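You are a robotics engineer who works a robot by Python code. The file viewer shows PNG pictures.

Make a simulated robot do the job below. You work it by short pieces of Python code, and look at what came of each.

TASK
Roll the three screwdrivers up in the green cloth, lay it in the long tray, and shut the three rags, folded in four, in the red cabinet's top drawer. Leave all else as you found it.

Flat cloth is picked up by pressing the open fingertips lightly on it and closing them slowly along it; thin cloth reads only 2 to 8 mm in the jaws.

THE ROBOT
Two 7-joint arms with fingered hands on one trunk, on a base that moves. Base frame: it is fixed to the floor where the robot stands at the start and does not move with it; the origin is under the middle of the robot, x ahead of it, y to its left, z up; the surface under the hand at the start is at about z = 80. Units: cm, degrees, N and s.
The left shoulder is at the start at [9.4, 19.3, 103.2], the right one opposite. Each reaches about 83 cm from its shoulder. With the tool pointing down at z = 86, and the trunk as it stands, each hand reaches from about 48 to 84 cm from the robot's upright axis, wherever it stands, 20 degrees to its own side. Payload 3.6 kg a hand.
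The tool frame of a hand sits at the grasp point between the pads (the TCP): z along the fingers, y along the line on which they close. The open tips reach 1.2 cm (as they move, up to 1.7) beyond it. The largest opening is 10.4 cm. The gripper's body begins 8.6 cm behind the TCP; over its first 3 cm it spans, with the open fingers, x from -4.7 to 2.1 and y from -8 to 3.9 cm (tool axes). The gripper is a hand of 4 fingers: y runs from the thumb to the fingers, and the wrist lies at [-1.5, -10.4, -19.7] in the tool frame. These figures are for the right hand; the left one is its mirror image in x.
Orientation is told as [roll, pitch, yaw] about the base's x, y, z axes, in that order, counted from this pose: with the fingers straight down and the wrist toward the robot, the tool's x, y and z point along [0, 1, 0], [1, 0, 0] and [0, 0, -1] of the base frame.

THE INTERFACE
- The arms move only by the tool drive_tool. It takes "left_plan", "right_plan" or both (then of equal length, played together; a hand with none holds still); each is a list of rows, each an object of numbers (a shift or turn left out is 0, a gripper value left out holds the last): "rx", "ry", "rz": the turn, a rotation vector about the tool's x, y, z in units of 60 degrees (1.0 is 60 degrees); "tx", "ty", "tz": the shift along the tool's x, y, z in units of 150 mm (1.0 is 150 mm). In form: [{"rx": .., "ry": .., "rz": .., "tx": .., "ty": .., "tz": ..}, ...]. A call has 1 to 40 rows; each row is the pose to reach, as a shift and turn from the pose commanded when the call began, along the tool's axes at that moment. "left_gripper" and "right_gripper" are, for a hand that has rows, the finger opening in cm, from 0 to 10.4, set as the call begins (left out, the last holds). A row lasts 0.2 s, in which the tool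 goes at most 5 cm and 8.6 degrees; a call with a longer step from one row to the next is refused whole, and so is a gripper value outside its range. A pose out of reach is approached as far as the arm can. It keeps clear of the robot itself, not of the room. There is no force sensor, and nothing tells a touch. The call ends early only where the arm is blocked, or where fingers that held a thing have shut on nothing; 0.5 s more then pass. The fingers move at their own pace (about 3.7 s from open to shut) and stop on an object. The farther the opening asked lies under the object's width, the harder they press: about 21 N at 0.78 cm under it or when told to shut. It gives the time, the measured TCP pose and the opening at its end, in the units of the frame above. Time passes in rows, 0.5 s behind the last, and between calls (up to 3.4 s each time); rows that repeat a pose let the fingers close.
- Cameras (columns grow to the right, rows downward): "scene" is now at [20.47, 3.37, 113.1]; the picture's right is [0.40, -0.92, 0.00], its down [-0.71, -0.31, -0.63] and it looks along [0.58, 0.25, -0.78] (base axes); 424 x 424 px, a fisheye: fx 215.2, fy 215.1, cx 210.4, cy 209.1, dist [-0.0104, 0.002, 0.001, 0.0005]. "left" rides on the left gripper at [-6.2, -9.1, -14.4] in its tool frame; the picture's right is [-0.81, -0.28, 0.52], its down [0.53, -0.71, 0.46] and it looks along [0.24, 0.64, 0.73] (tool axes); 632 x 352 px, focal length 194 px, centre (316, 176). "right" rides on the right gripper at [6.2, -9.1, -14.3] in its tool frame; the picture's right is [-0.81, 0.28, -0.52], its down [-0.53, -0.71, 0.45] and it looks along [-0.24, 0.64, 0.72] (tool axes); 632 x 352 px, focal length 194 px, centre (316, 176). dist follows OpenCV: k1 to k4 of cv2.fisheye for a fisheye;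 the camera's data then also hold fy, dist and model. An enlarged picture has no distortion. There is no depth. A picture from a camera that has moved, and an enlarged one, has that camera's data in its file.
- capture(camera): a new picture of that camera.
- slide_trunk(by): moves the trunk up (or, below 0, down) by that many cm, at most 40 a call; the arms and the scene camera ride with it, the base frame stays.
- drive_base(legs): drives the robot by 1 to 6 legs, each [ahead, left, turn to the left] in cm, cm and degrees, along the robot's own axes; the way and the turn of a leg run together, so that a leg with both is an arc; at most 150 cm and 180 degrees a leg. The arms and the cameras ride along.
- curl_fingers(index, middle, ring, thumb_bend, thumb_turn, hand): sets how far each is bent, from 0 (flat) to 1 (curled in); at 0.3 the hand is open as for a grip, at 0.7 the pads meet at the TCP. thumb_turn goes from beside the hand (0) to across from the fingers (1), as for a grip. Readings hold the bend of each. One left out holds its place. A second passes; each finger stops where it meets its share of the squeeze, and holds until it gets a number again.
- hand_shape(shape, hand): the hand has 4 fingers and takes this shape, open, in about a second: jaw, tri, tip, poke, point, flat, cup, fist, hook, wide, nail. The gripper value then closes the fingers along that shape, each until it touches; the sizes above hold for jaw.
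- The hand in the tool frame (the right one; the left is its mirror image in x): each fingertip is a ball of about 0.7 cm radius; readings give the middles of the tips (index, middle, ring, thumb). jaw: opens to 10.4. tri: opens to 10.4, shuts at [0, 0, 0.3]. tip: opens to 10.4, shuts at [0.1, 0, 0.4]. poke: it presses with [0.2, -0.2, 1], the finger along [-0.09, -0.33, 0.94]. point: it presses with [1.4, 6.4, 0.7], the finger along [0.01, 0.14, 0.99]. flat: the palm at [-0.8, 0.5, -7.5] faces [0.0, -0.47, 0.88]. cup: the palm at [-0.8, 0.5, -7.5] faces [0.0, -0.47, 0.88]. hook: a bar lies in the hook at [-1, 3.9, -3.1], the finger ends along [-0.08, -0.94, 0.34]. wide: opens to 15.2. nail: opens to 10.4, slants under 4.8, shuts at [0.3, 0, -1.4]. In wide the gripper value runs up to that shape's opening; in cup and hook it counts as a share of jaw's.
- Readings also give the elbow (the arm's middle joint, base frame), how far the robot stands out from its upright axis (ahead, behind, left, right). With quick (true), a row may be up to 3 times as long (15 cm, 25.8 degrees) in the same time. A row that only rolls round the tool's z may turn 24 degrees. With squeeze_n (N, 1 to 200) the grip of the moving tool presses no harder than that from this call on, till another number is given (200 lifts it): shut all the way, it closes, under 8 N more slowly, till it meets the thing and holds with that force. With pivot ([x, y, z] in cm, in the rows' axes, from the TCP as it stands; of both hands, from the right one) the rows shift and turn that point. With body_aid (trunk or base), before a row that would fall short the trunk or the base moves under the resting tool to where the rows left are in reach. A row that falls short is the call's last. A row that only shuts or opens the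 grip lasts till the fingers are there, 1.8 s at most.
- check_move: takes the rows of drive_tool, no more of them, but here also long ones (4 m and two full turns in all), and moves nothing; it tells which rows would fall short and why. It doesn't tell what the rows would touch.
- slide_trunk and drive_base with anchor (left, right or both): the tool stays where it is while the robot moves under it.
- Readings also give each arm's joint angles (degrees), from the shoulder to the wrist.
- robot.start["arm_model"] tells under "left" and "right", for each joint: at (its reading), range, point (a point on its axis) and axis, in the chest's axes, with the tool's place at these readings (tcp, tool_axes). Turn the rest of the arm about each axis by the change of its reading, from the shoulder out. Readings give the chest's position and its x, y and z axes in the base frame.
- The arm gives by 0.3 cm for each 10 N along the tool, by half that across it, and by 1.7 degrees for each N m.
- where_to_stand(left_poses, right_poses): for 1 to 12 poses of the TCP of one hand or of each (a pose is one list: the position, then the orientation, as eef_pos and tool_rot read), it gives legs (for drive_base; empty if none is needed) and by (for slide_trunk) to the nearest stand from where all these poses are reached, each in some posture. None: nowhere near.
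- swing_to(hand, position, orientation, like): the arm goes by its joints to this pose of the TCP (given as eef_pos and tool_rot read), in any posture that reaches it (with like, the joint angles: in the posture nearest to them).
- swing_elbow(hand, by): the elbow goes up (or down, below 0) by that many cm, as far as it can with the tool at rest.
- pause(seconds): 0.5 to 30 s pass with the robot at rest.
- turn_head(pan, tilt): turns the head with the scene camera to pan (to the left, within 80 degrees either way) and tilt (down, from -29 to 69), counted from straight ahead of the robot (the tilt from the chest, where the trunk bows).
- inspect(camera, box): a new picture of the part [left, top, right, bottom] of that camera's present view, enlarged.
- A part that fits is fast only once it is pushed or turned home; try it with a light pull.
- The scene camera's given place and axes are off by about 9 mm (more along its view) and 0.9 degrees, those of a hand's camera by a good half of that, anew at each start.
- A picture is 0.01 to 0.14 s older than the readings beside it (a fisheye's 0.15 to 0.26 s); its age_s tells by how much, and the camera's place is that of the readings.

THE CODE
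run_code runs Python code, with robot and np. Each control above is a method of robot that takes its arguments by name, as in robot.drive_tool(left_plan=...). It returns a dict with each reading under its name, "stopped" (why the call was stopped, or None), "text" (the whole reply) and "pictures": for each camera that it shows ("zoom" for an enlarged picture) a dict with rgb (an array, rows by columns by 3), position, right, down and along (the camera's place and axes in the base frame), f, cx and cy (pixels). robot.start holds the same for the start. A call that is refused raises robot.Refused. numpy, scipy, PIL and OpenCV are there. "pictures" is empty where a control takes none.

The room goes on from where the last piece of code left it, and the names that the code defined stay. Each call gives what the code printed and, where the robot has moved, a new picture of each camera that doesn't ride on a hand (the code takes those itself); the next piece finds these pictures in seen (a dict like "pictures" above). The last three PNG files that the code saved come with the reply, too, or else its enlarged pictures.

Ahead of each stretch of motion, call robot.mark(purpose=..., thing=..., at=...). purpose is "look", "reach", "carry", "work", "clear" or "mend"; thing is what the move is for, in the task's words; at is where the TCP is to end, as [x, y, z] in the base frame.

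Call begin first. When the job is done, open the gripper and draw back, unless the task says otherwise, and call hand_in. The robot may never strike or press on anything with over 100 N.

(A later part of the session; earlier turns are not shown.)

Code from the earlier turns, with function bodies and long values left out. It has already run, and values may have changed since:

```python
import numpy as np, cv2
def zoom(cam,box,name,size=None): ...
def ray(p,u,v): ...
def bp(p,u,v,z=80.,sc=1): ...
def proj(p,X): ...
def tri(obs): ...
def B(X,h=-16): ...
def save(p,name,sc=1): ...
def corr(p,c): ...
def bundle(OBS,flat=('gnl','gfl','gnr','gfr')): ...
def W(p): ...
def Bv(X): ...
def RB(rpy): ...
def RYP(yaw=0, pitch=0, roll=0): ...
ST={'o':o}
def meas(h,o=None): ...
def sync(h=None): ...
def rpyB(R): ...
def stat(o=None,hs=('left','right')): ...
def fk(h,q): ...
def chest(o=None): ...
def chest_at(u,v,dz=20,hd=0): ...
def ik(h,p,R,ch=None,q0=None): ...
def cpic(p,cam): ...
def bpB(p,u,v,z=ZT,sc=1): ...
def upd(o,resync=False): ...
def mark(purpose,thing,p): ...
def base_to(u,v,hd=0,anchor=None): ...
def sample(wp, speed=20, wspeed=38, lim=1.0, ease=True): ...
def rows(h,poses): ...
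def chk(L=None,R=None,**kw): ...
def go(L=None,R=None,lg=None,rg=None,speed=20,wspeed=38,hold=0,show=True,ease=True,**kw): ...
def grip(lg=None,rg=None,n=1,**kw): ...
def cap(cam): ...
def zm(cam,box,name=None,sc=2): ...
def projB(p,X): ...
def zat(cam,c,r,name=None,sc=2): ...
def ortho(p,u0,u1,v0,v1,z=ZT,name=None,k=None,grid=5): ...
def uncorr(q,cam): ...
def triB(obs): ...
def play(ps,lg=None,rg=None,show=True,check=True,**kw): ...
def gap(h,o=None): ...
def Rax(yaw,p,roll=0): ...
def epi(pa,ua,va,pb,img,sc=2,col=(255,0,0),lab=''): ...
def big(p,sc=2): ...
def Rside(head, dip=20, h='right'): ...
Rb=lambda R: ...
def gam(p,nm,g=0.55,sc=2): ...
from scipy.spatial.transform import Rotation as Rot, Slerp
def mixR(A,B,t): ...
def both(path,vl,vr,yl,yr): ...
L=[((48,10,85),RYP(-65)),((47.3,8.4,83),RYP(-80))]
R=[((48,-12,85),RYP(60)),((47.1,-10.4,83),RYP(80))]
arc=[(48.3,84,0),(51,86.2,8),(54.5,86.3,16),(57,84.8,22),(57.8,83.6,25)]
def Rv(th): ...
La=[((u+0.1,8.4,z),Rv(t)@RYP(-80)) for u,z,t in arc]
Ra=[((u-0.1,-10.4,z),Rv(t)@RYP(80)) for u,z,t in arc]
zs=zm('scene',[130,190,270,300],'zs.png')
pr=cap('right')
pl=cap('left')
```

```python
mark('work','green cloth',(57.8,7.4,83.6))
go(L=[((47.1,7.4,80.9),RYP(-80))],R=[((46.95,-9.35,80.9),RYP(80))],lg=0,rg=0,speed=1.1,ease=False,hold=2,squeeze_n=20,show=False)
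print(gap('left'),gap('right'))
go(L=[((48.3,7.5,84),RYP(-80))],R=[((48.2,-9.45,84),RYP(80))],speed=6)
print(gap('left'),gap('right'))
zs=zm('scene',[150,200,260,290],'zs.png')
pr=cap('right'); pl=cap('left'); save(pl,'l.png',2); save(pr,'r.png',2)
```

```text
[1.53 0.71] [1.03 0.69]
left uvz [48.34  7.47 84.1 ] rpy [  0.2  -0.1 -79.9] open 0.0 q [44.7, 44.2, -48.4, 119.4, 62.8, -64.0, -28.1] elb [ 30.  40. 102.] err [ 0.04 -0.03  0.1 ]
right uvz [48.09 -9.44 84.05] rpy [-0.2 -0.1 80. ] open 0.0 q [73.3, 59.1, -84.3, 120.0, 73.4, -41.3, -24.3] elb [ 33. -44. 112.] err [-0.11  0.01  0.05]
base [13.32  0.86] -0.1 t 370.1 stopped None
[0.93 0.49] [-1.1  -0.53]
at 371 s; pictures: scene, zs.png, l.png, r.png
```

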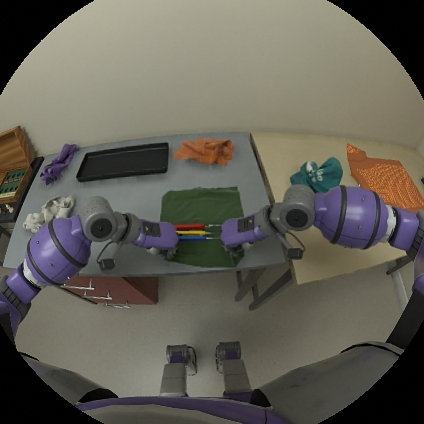

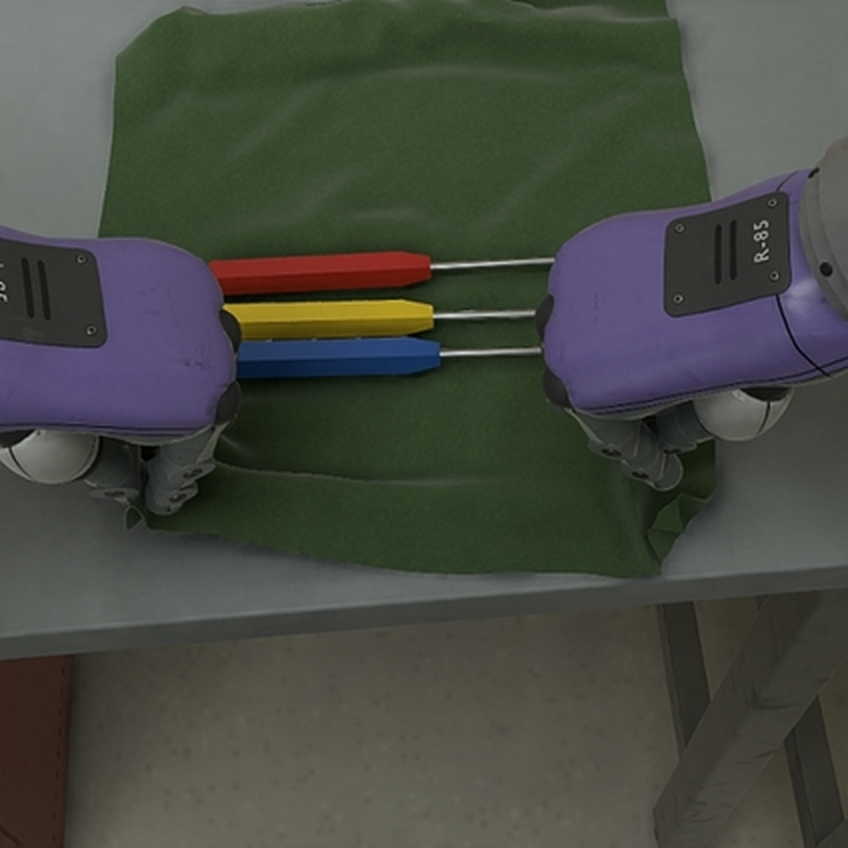

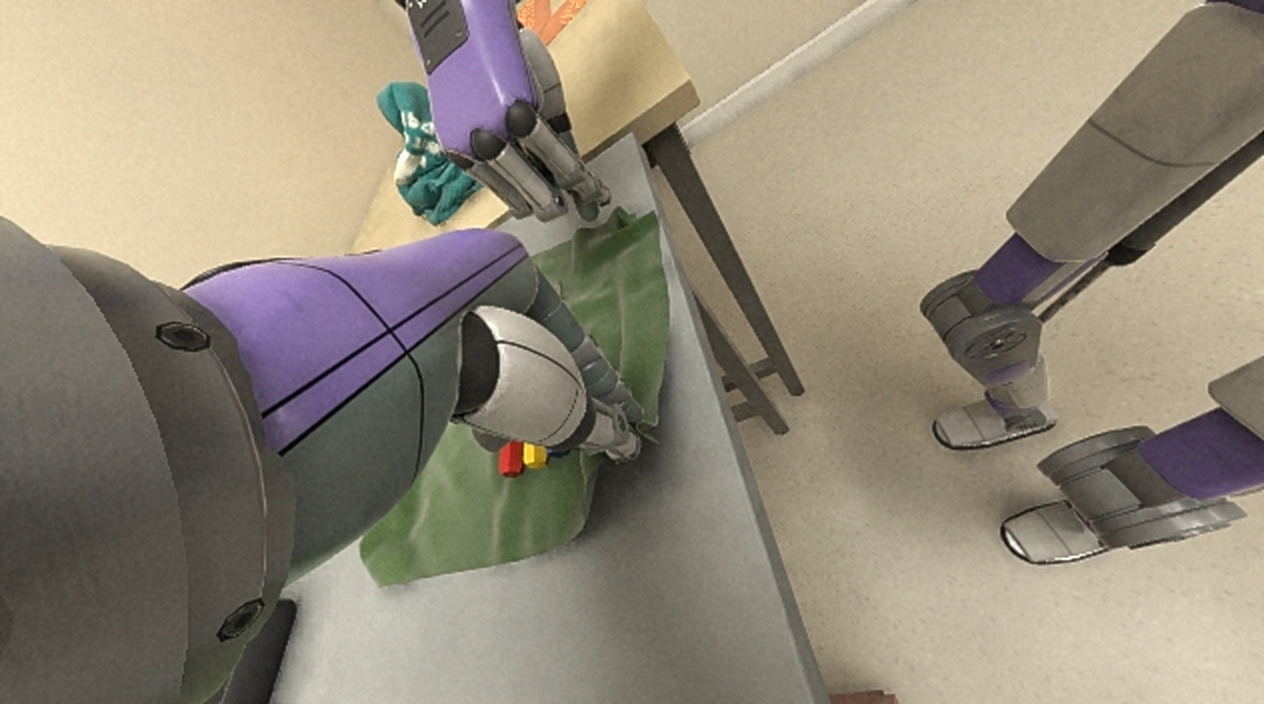

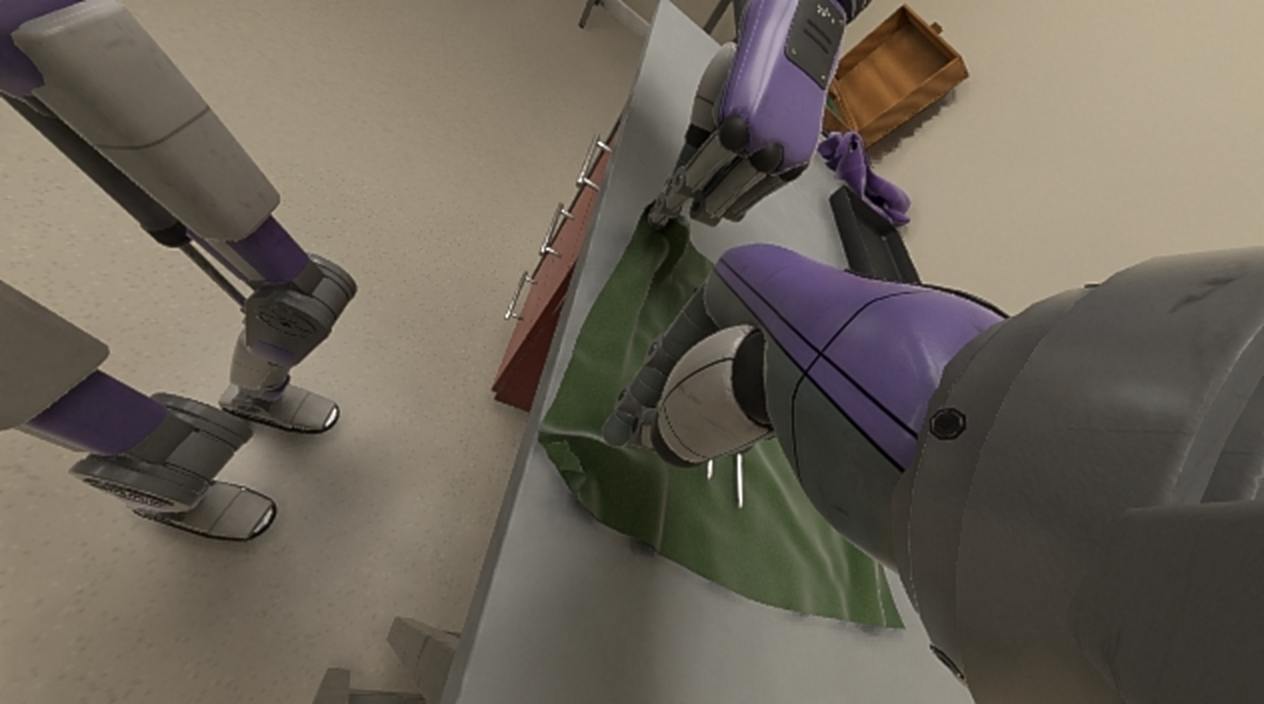

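```python
ortho(pr,42,62,-18,4,80.35,'or.png',grid=2)
ortho(zs,42,62,-18,12,80.35,'o.png',grid=2)
gam(zm('right',[230,160,370,300]),'zr.png',0.6)
```

```text
at 375 s; pictures: or.png, o.png, zr.png
```

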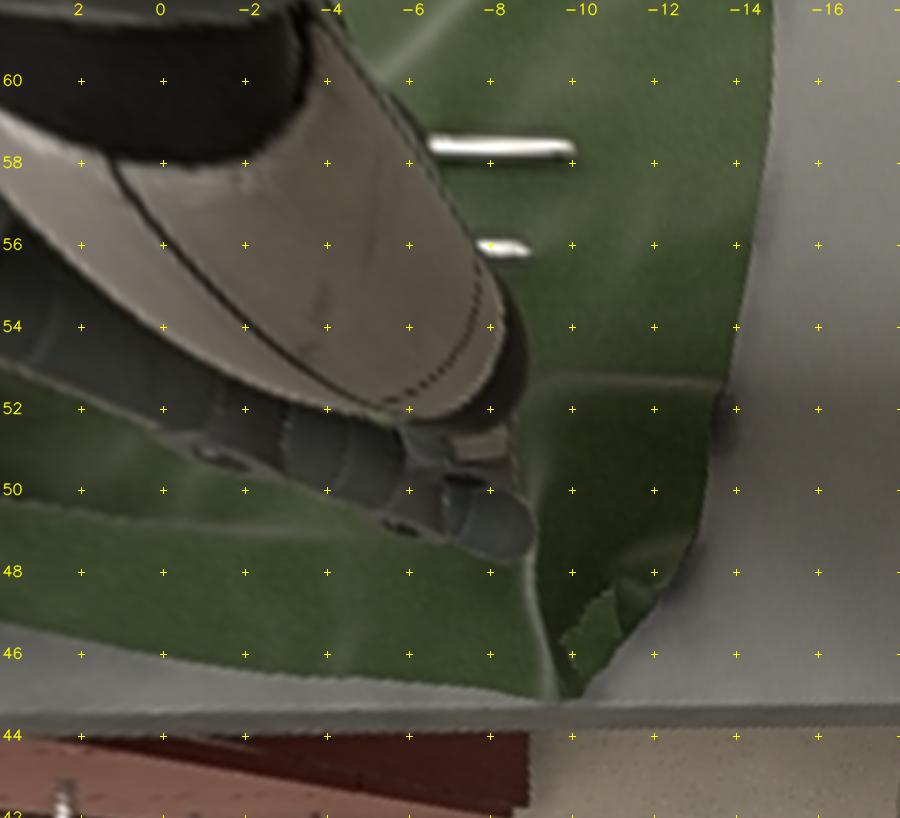

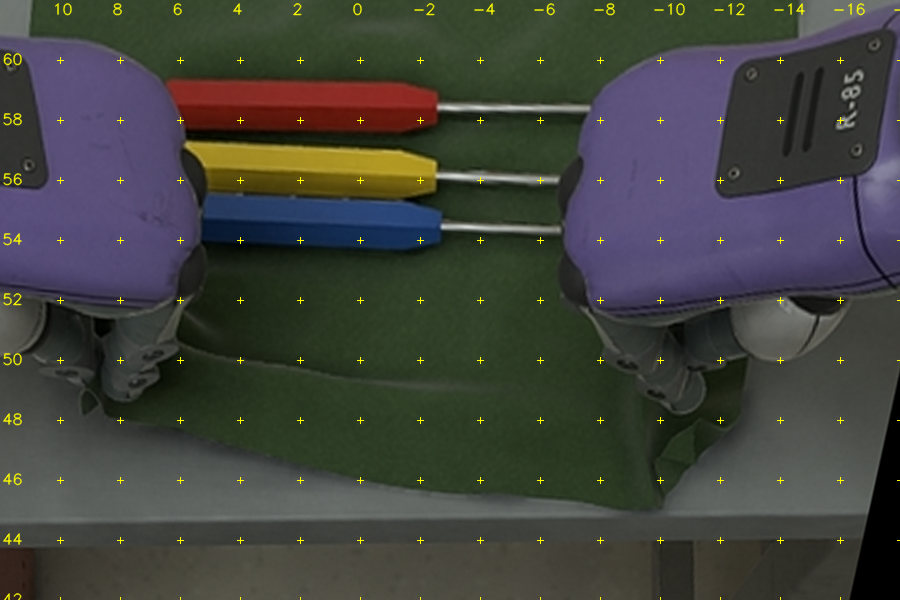

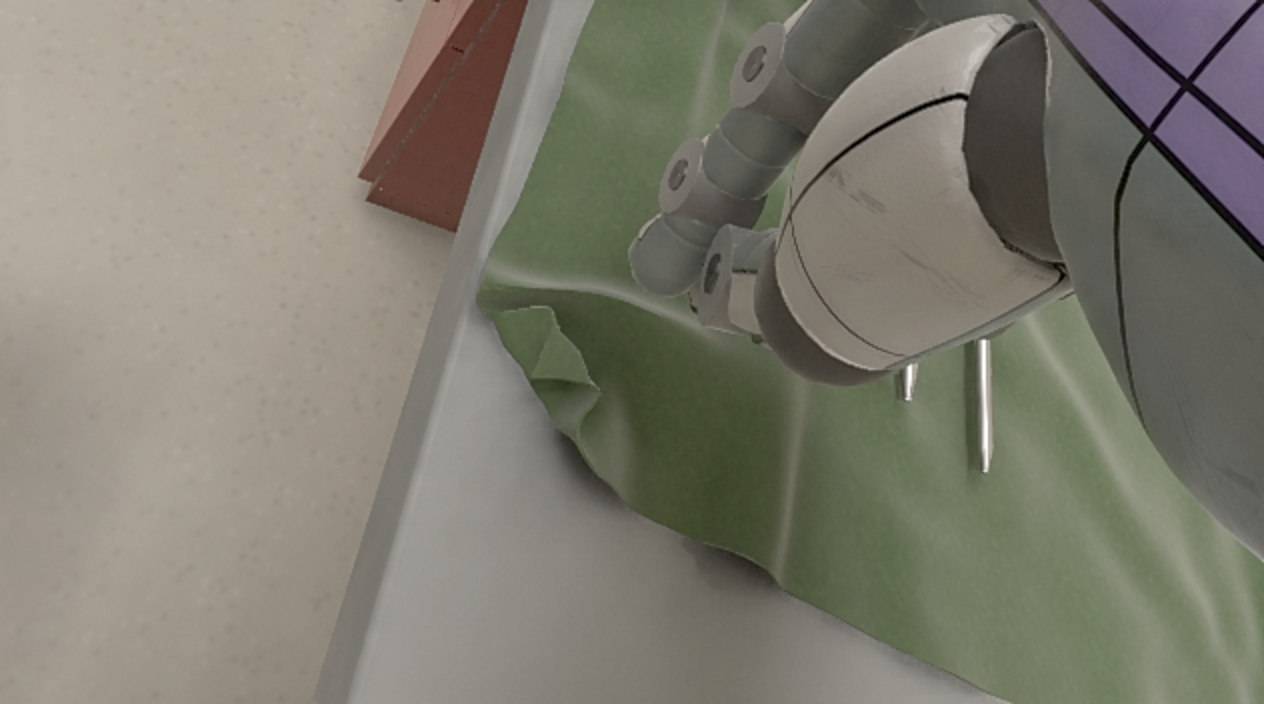

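```python
mark('mend','green cloth',(47.1,-9.0,80.9))
upd(robot.hand_shape(shape='tri',hand='right'))
go(R=[((47.2,-9.0,83),RYP(80))],rg=3.2,speed=2,hold=8,show=False); print(ST['o']['right_opening'])
go(R=[((47.1,-9.0,80.9),RYP(80))],speed=5,show=False)
grip(rg=0,squeeze_n=15); print(gap('left'),gap('right'))
go(R=[((47.9,-9.0,84),RYP(80))],speed=5)
print(gap('left'),gap('right'))
zs=zm('scene',[150,200,260,290],'zs.png')
gam(zm('right',[230,160,370,300]),'zr.png',0.6)
```

```text
3.19
right uvz [47.19 -8.85 81.32] rpy [-0.5 -0.4 80. ] open 0.0 q [69.7, 57.4, -85.5, 118.0, 68.9, -38.4, -23.6] elb [ 33. -43. 111.] err [0.09 0.15 0.42]
base [13.32  0.85] -0.1 t 382.6 stopped None
[0.88 0.44] [1.12 1.15]
right uvz [47.86 -8.94 84.02] rpy [-0.2 -0.1 80. ] open 0.0 q [74.3, 58.7, -85.8, 120.6, 72.0, -41.0, -22.3] elb [ 34. -44. 112.] err [-0.04  0.06  0.02]
base [13.32  0.86] -0.1 t 384.1 stopped None
[0.88 0.44] [1.12 1.15]
at 385 s; pictures: scene, zs.png, zr.png
```

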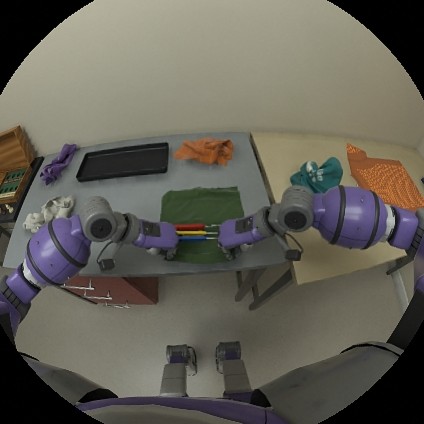

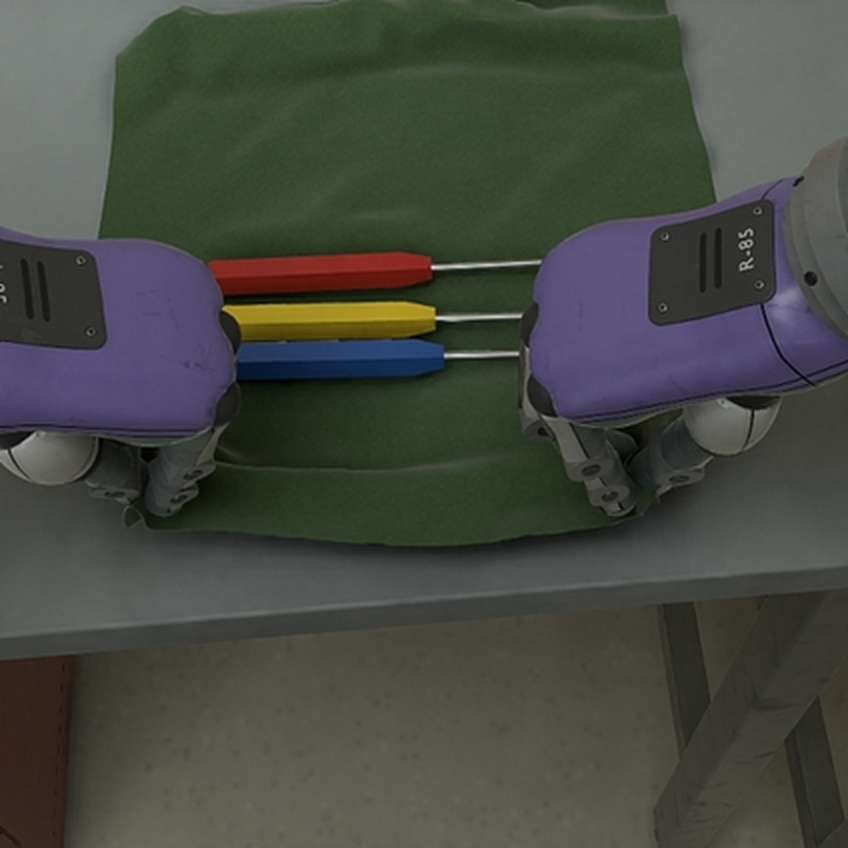

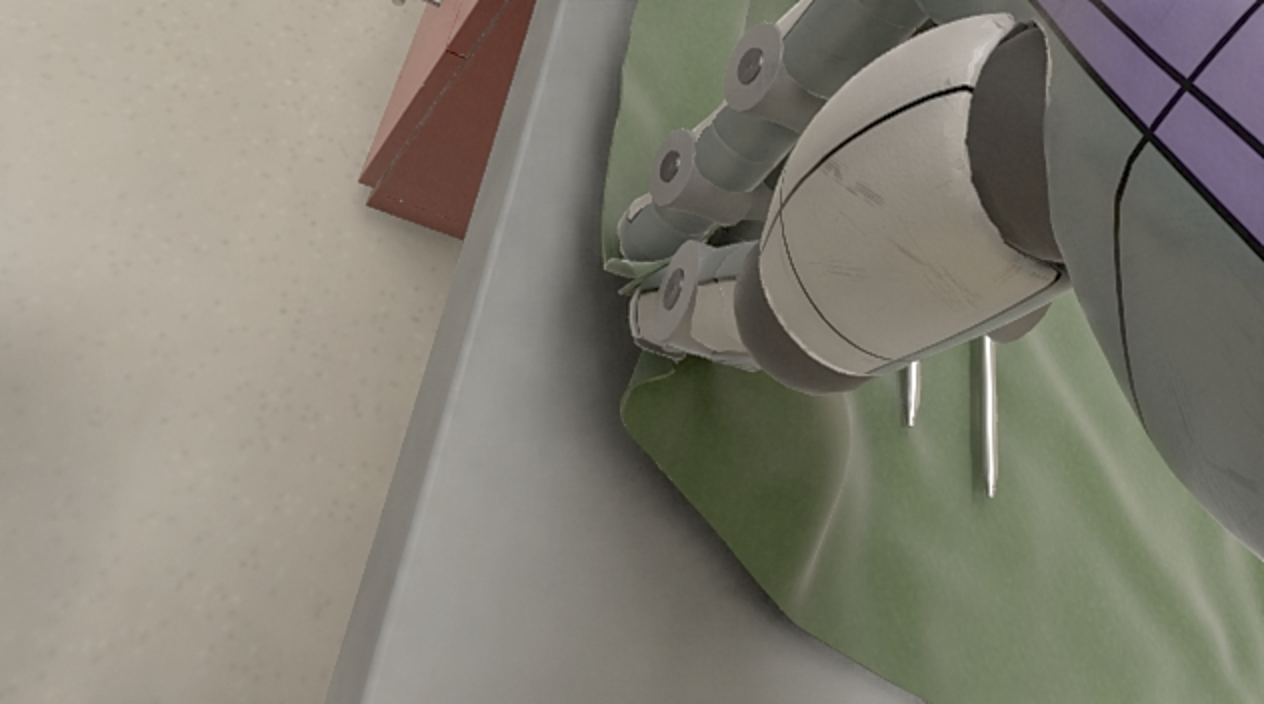

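```python
mark('work','green cloth',(57.8,7.8,83.6))
La=[((u,7.8,z),Rv(t)@RYP(-80)) for u,z,t in [(50.8,86.0,10),(54.3,86.2,22),(56.8,84.9,32)]]
Ra=[((u,-9.4,z),Rv(t)@RYP(80)) for u,z,t in [(50.5,85.7,10),(53.8,85.9,22),(56.4,84.9,32)]]
go(L=La,R=Ra,speed=6)
print(gap('left'),gap('right'))
gam(zm('scene',[150,195,260,285]),'zs.png',0.6)
gam(zm('right',[200,60,440,300]),'zr.png',0.6); gam(zm('left',[192,60,432,300]),'zl.png',0.6)
```

```text
left uvz [56.83  7.71 84.97] rpy [-29.5  13.5 -83.6] open 0.0 q [70.3, 21.7, -52.7, 69.2, 83.3, -92.5, -35.3] elb [ 42.  30. 105.] err [ 0.03 -0.09  0.07]
right uvz [56.35 -9.36 84.92] rpy [31.6 -3.  79.1] open 0.0 q [79.8, 37.7, -78.7, 70.0, 121.2, -71.3, -52.9] elb [ 41. -35. 110.] err [-0.05  0.04  0.02]
base [13.31  0.86] -0.1 t 387.0 stopped None
[0.79 0.35] [1.16 1.15]
at 388 s; pictures: scene, zs.png, zr.png, zl.png
```

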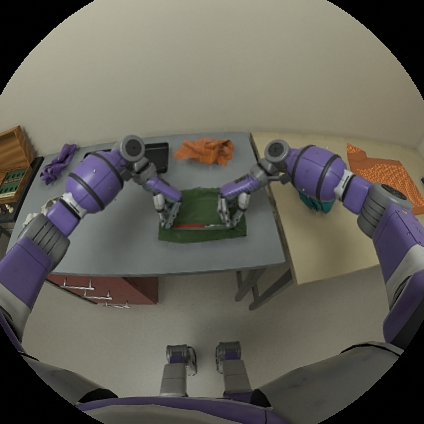

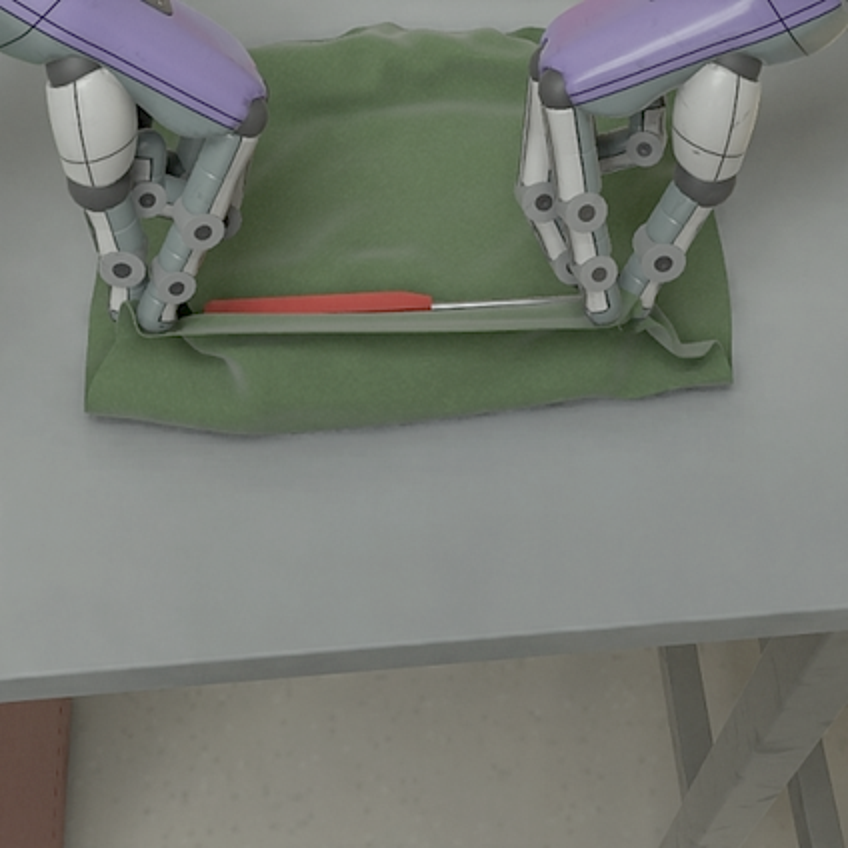

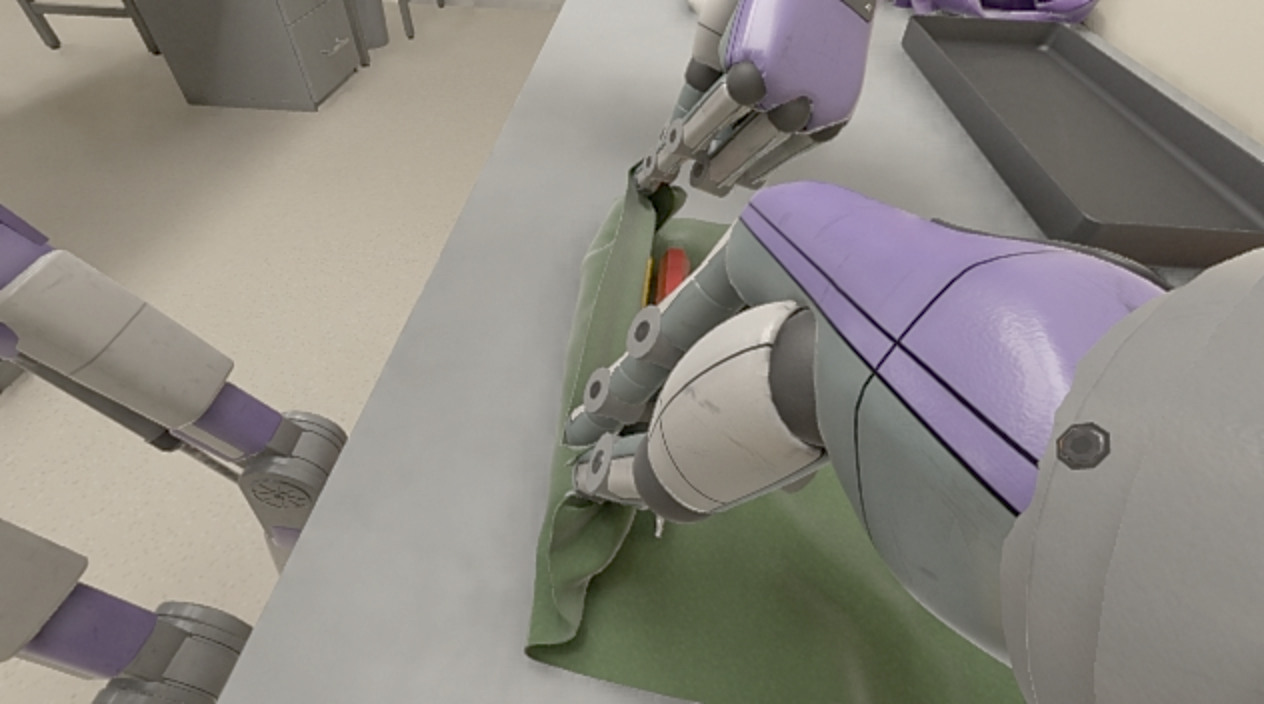

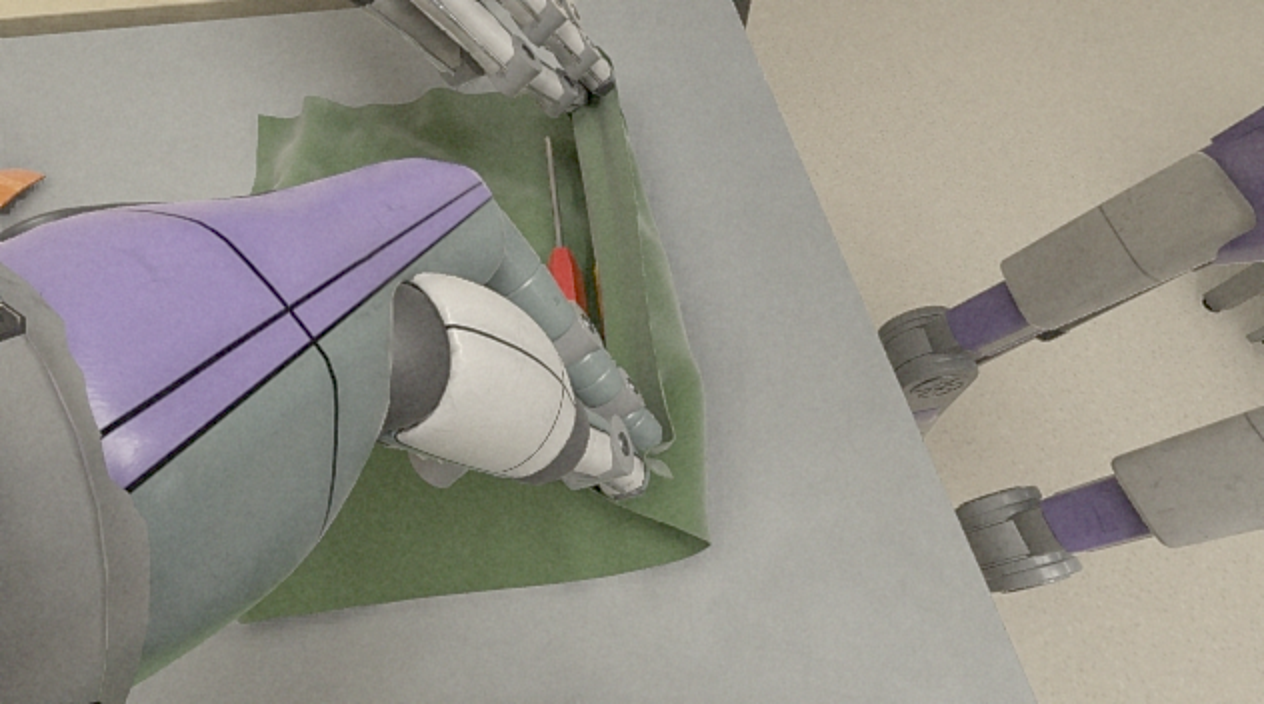

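```python
La=[((u,7.8,z),Rv(t)@RYP(-80)) for u,z,t in [(58.0,84.5,44),(58.9,83.6,55)]]
Ra=[((u,-9.3,z),Rv(t)@RYP(80)) for u,z,t in [(57.3,84.7,44),(58.0,84.0,55)]]
chk(L=La,R=Ra)
go(L=La,R=Ra,speed=4,wspeed=25)
print(gap('left'),gap('right'))
gam(zm('scene',[150,195,260,285]),'zs.png',0.6)
gam(zm('right',[200,60,440,300]),'zr.png',0.6); gam(zm('left',[192,60,432,300]),'zl.png',0.6)
```

```text
5 rows: left hand would fall short: row 4, 5 (row 4: the arm is stretched; short by 0.4 cm and 3.0 degrees; the last pose is in reach with the trunk moved by -15.0 cm; with body_aid the robot looks for a place from which the rows are in reach)
right hand would fall short: row 5 (row 5: the arm is stretched; short by 0.5 cm and 3.0 degrees; the last pose is in reach with the trunk moved by -10.0 cm; with body_aid the robot looks for a place from which the rows are in reach)
left fingertips at the last pose, as now bent (base frame): [[58.3, -8.8, 83.5], [63.4, -11.0, 86.4], [65.1, -11.0, 85.7], [59.1, -8.0, 83.1]]
right fingertips at the last pose, as now bent (base frame): [[52.5, -24.3, 84.5], [53.2, -24.6, 83.1], [58.8, -28.7, 85.7], [52.4, -25.5, 83.8]]
left hand would fall short: row 5, 6 (row 5: the arm is stretched; short by 0.5 cm and 3.0 degrees; the last pose is in reach with the trunk moved by -15.0 cm; with body_aid the robot looks for a place from which the rows are in reach)
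right hand would fall short: row 6 (row 6: the arm is stretched; short by 0.4 cm and 3.0 degrees; the last pose is in reach with the trunk moved by -10.0 cm; with body_aid the robot looks for a place from which the rows are in reach)
left fingertips at the last pose, as now bent (base frame): [[58.3, -8.8, 83.5], [63.4, -11.0, 86.4], [65.1, -11.0, 85.7], [59.1, -8.0, 83.1]]
right fingertips at the last pose, as now bent (base frame): [[52.5, -24.3, 84.5], [53.2, -24.6, 83.1], [58.8, -28.7, 85.7], [52.4, -25.5, 83.8]]
Traceback (most recent call last):
  File "code106", line 4, in <module>
    go(L=La,R=Ra,speed=4,wspeed=25)
    ~~^^^^^^^^^^^^^^^^^^^^^^^^^^^^^
  File "code11", line 69, in go
    return play(ps,lg,rg,show,**kw)
  File "code28", line 7, in play
    if 'fall short' in t or 'every row is in reach' not in t: print(t); raise RuntimeError('check failed, nothing moved')
                                                                        ^^^^^^^^^^^^^^^^^^^^^^^^^^^^^^^^^^^^^^^^^^^^^^^^^
RuntimeError: check failed, nothing moved
at 392 s; pictures: scene
```

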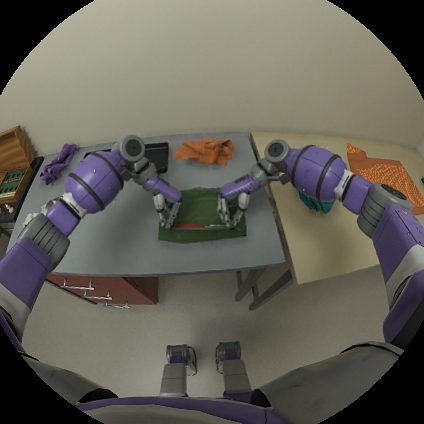

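```python
La=[((u,7.8,z),Rv(t)@RYP(-80)) for u,z,t in [(58.0,84.5,38),(58.9,83.6,41)]]
Ra=[((u,-9.3,z),Rv(t)@RYP(80)) for u,z,t in [(57.3,84.7,39),(58.0,84.0,44)]]
go(L=La,R=Ra,speed=4,wspeed=25)
print(gap('left'),gap('right'))
gam(zm('scene',[150,195,260,285]),'zs.png',0.6)
gam(zm('right',[200,60,440,300]),'zr.png',0.6); gam(zm('left',[192,60,432,300]),'zl.png',0.6)
```

```text
left uvz [58.92  7.84 83.63] rpy [-37.9  16.6 -86. ] open 0.0 q [77.5, 11.0, -54.9, 41.8, 83.8, -97.5, -45.2] elb [ 45.  24. 107.] err [0.02 0.04 0.03]
right uvz [57.85 -9.26 84.  ] rpy [43.9 -4.2 78.5] open 0.0 q [80.1, 24.1, -77.2, 40.8, 127.3, -87.9, -60.5] elb [ 44. -29. 108.] err [-0.15  0.04  0.  ]
base [13.32  0.86] -0.1 t 397.4 stopped None
[-1.63 -0.59] [1.02 1.07]
at 399 s; pictures: scene, zs.png, zr.png, zl.png
```

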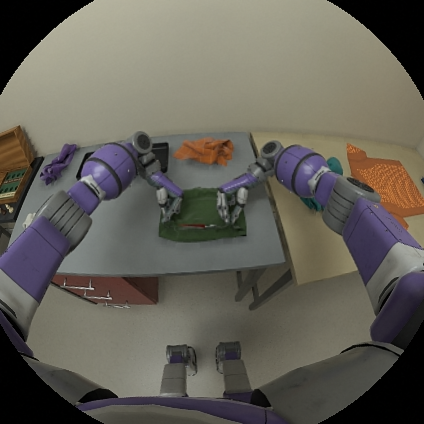

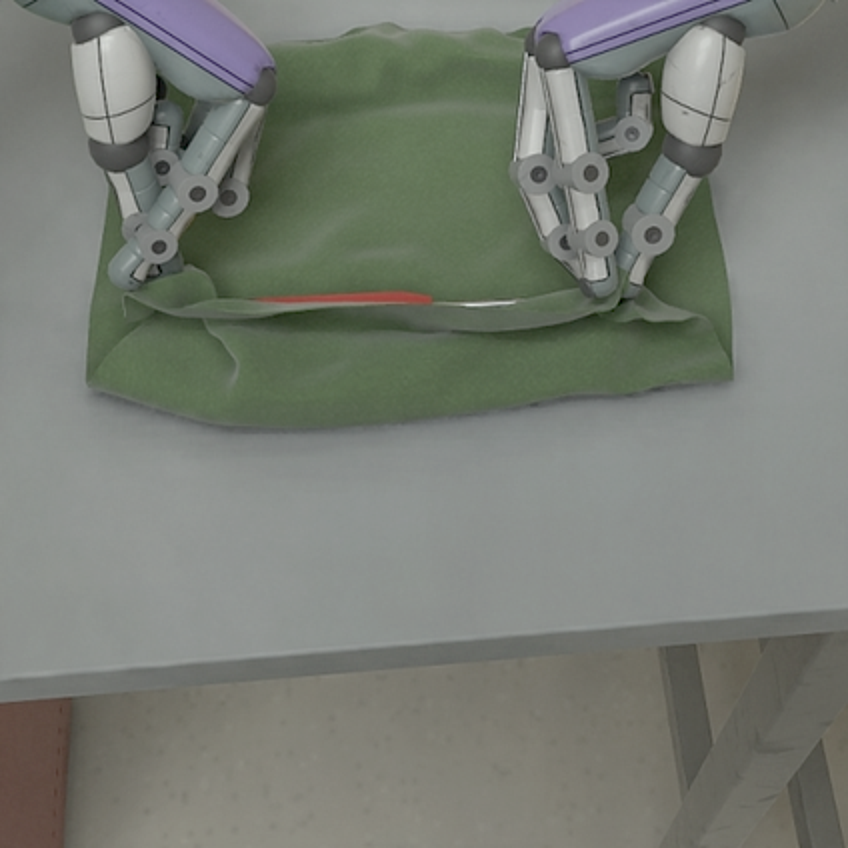

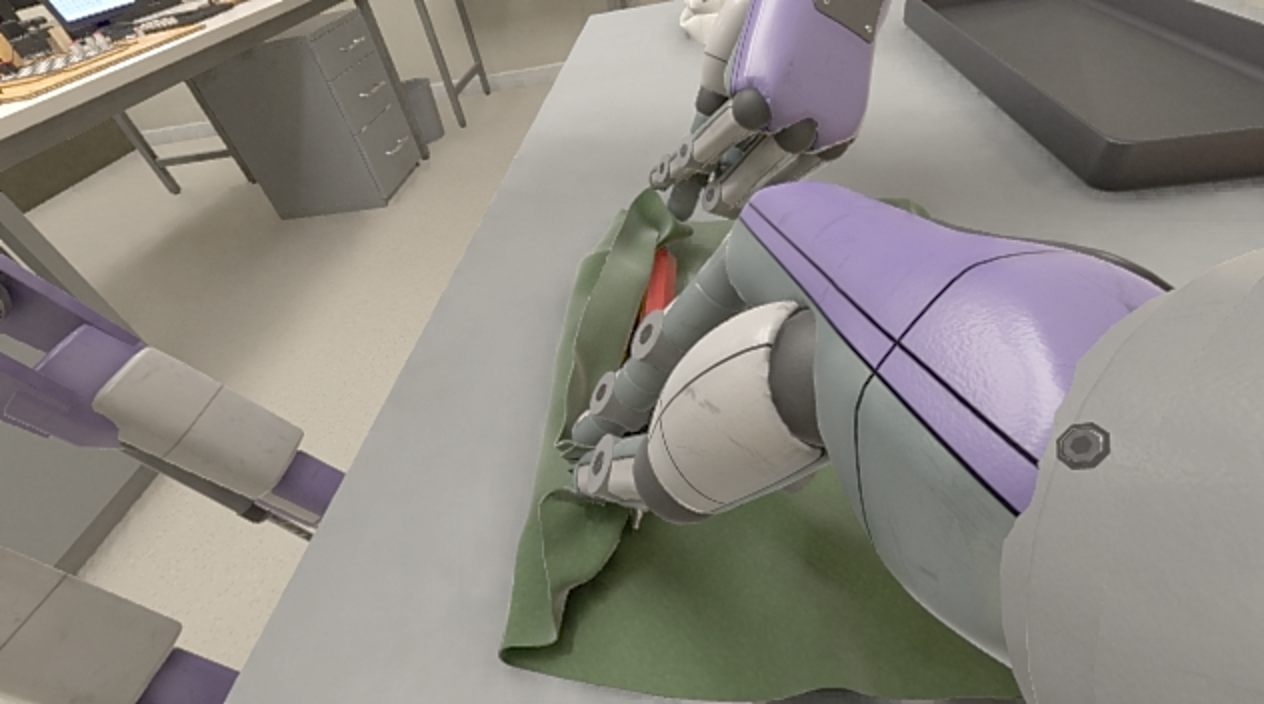

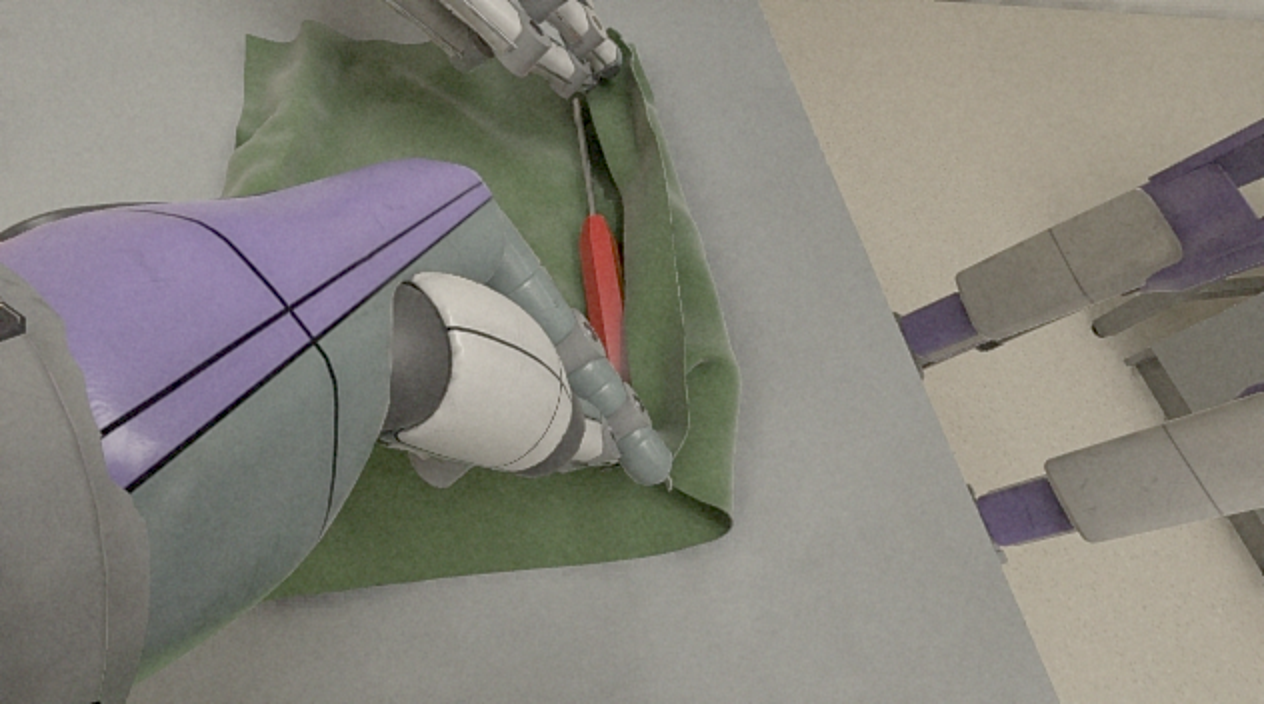

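```python
zs=zm('scene',[150,195,260,285]); zl=zm('left',[192,60,432,300]); zr=zm('right',[200,60,440,300])
def curve_tri(pa,pt,pb,poly,sc=2):
    best=None
    poly=np.array(poly,float)
    for i in range(len(poly)-1):
        for t in np.linspace(0,1,30):
            q=poly[i]*(1-t)+poly[i+1]*t
            X,e=triB([(pa,pt[0],pt[1],sc),(pb,q[0],q[1],sc)])
            if best is None or e[0]<best[1]: best=(np.round(X,2),e[0])
    return best
edge=[(632,65),(652,120),(668,200),(680,290),(688,380),(686,440)]
crease=[(592,100),(605,150),(622,200),(626,300),(628,380)]
for pt in [(200,317),(300,325),(400,332),(500,328)]: print('edge',curve_tri(zs,pt,zl,edge))
for pt in [(250,302),(350,304),(450,305),(520,300)]: print('crease',curve_tri(zs,pt,zl,crease))
ortho(zs,48,76,-18,14,81.05,'o.png',grid=2)
```

```text
edge (array([56.65,  6.22, 83.68]), 0.01)
edge (array([56.11,  2.47, 83.51]), 0.01)
edge (array([55.7 , -1.29, 83.23]), 0.01)
edge (array([55.56, -5.09, 83.33]), 0.01)
crease (array([58.16,  4.53, 81.97]), 0.01)
crease (array([57.66,  0.6 , 82.19]), 0.0)
crease (array([57.32, -3.32, 82.26]), 0.01)
crease (array([57.51, -6.09, 81.95]), 0.01)
at 399 s; pictures: o.png
```

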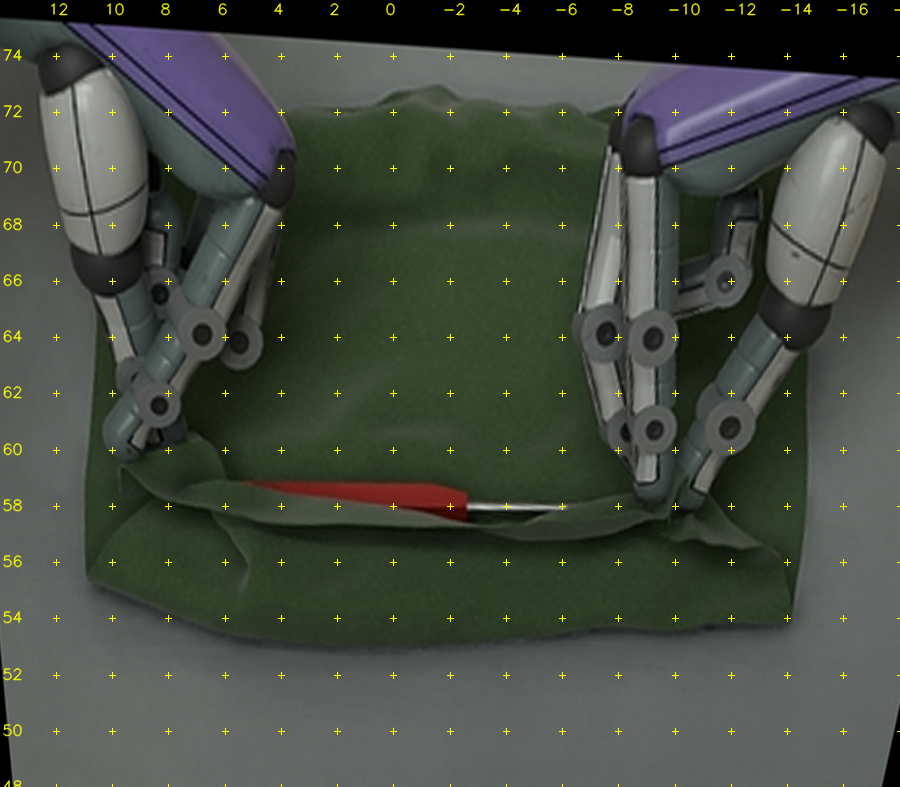

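```python
mark('work','green cloth',(60.4,2.3,82.9))
L=[((59.2,7.6,86.3),Rv(28)@RYP(-82),10),((54.5,3.5,86.3),Rv(5)@RYP(-86)),((53.2,2.3,83.45),Rv(-5)@RYP(-88),8),((58.5,2.3,83.35),Rv(0)@RYP(-88),5),((60.4,2.3,82.7),Rv(5)@RYP(-88),4)]
go(L=L,lg=3.0,speed=14)
gam(zm('scene',[150,195,260,285]),'zs.png',0.6)
gam(zm('right',[200,60,440,300]),'zr.png',0.6); gam(zm('left',[192,60,432,300]),'zl.png',0.6)
```

```text
left uvz [60.39  2.29 82.75] rpy [ -5.    1.2 -88.1] open 2.99 q [64.9, 22.2, -52.7, 79.3, 75.3, -73.0, -49.1] elb [ 40.  30. 103.] err [-0.01 -0.01  0.05]
base [13.32  0.85] -0.1 t 402.2 stopped None
at 402 s; pictures: scene, zs.png, zr.png, zl.png
```

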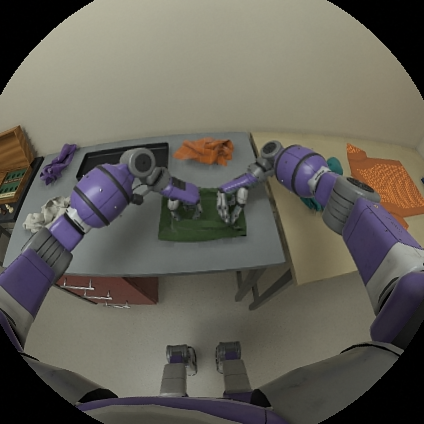

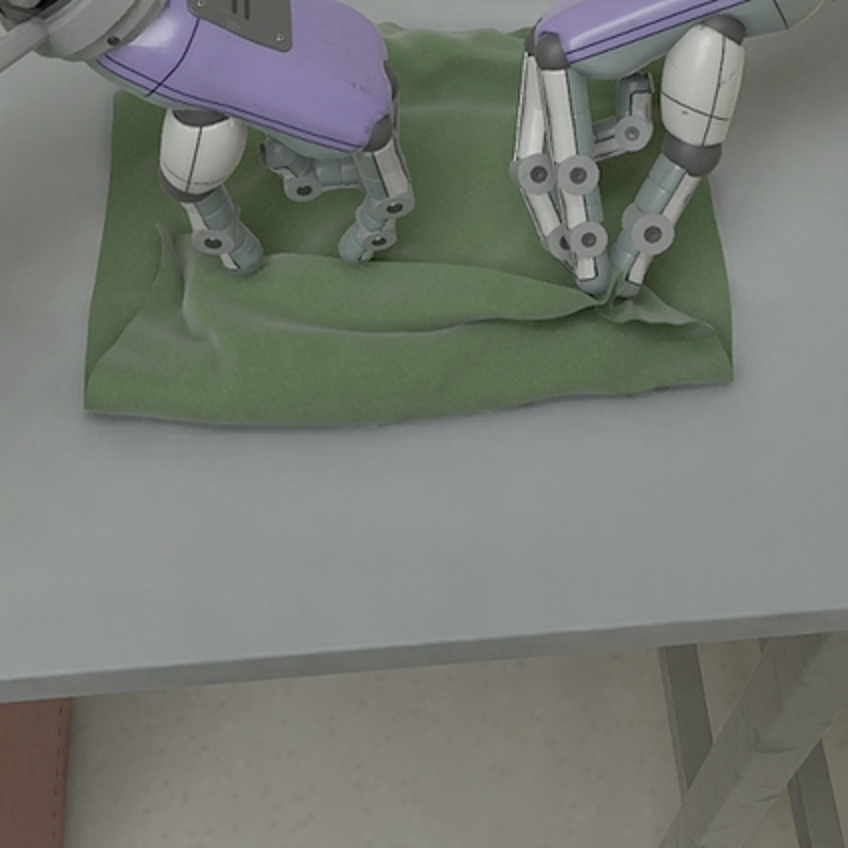

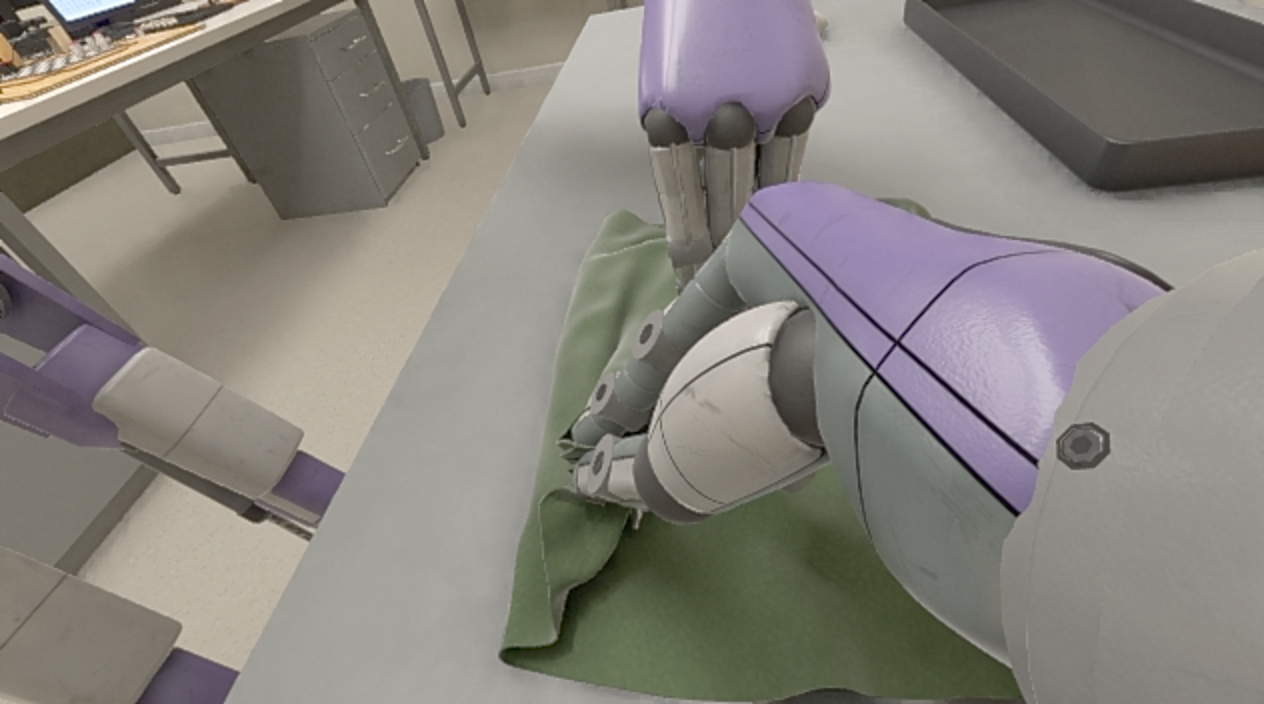

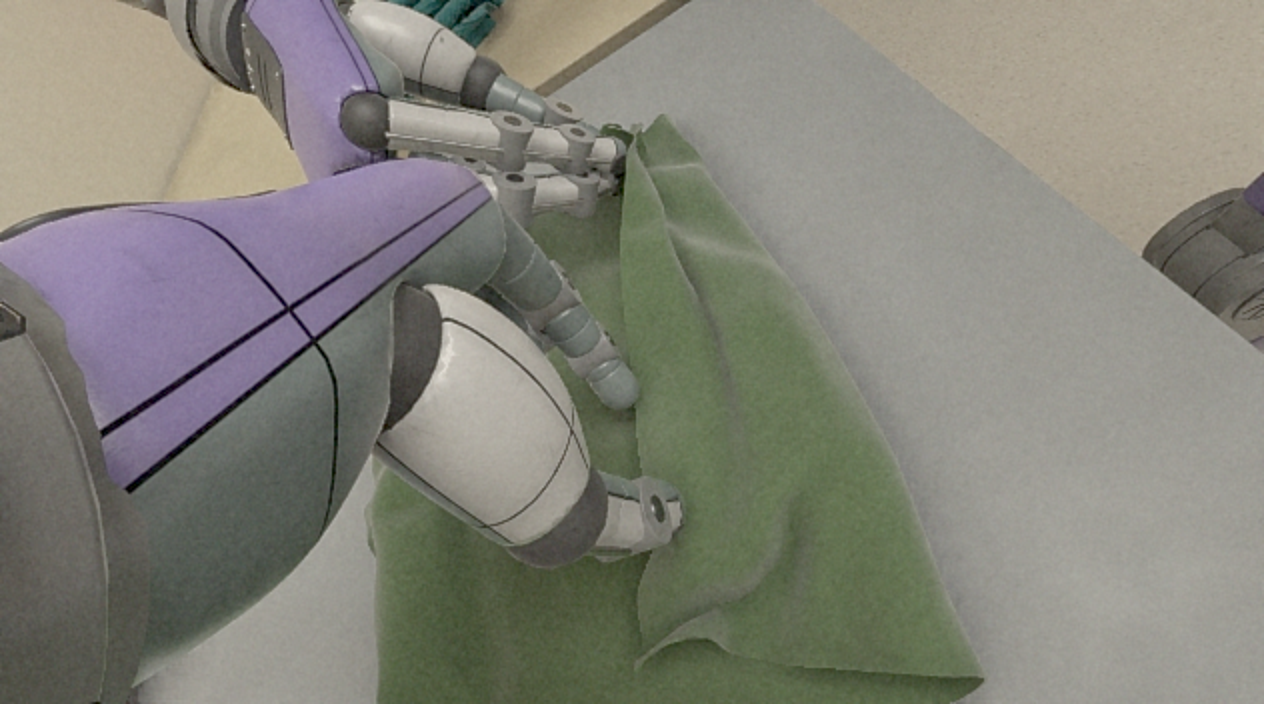

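```python
mark('clear','green cloth',(64,-14,89))
grip(rg=2.2)
go(L=[((61,2.8,84.5),RYP(-86),8),((63,9,88),RYP(-70)),((66,14,89),RYP(-55))],R=[((59.3,-9.4,85),Rv(36)@RYP(80),6),((62,-13,88),Rv(15)@RYP(70)),((66,-17,89),RYP(55))],speed=15)
zs=zm('scene',[140,165,270,275]); gam(zs,'zs.png',0.6)
pr=cap('right'); pl=cap('left'); gam(pr,'r.png',0.7); gam(pl,'l.png',0.7)
```

```text
right uvz [57.87 -9.26 84.01] rpy [43.8 -4.2 78.6] open 2.2 q [80.1, 24.0, -77.3, 40.8, 127.3, -87.9, -60.5] elb [ 44. -29. 108.] err [-0.13  0.04  0.01]
base [13.32  0.86] -0.1 t 403.5 stopped None
left uvz [65.97 14.03 89.  ] rpy [ -0.1  -0.2 -55. ] open 2.99 q [61.0, 38.2, -41.2, 94.0, 65.7, -66.7, -21.7] elb [ 36.  38. 105.] err [-0.03  0.03  0.  ]
right uvz [ 65.87 -16.95  88.97] rpy [ 0.2  0.  55. ] open 2.2 q [88.0, 54.1, -82.8, 92.6, 89.3, -43.4, -22.9] elb [ 38. -42. 115.] err [-0.13  0.05 -0.03]
base [13.32  0.86] -0.1 t 405.8 stopped None
at 406 s; pictures: scene, zs.png, r.png, l.png
```

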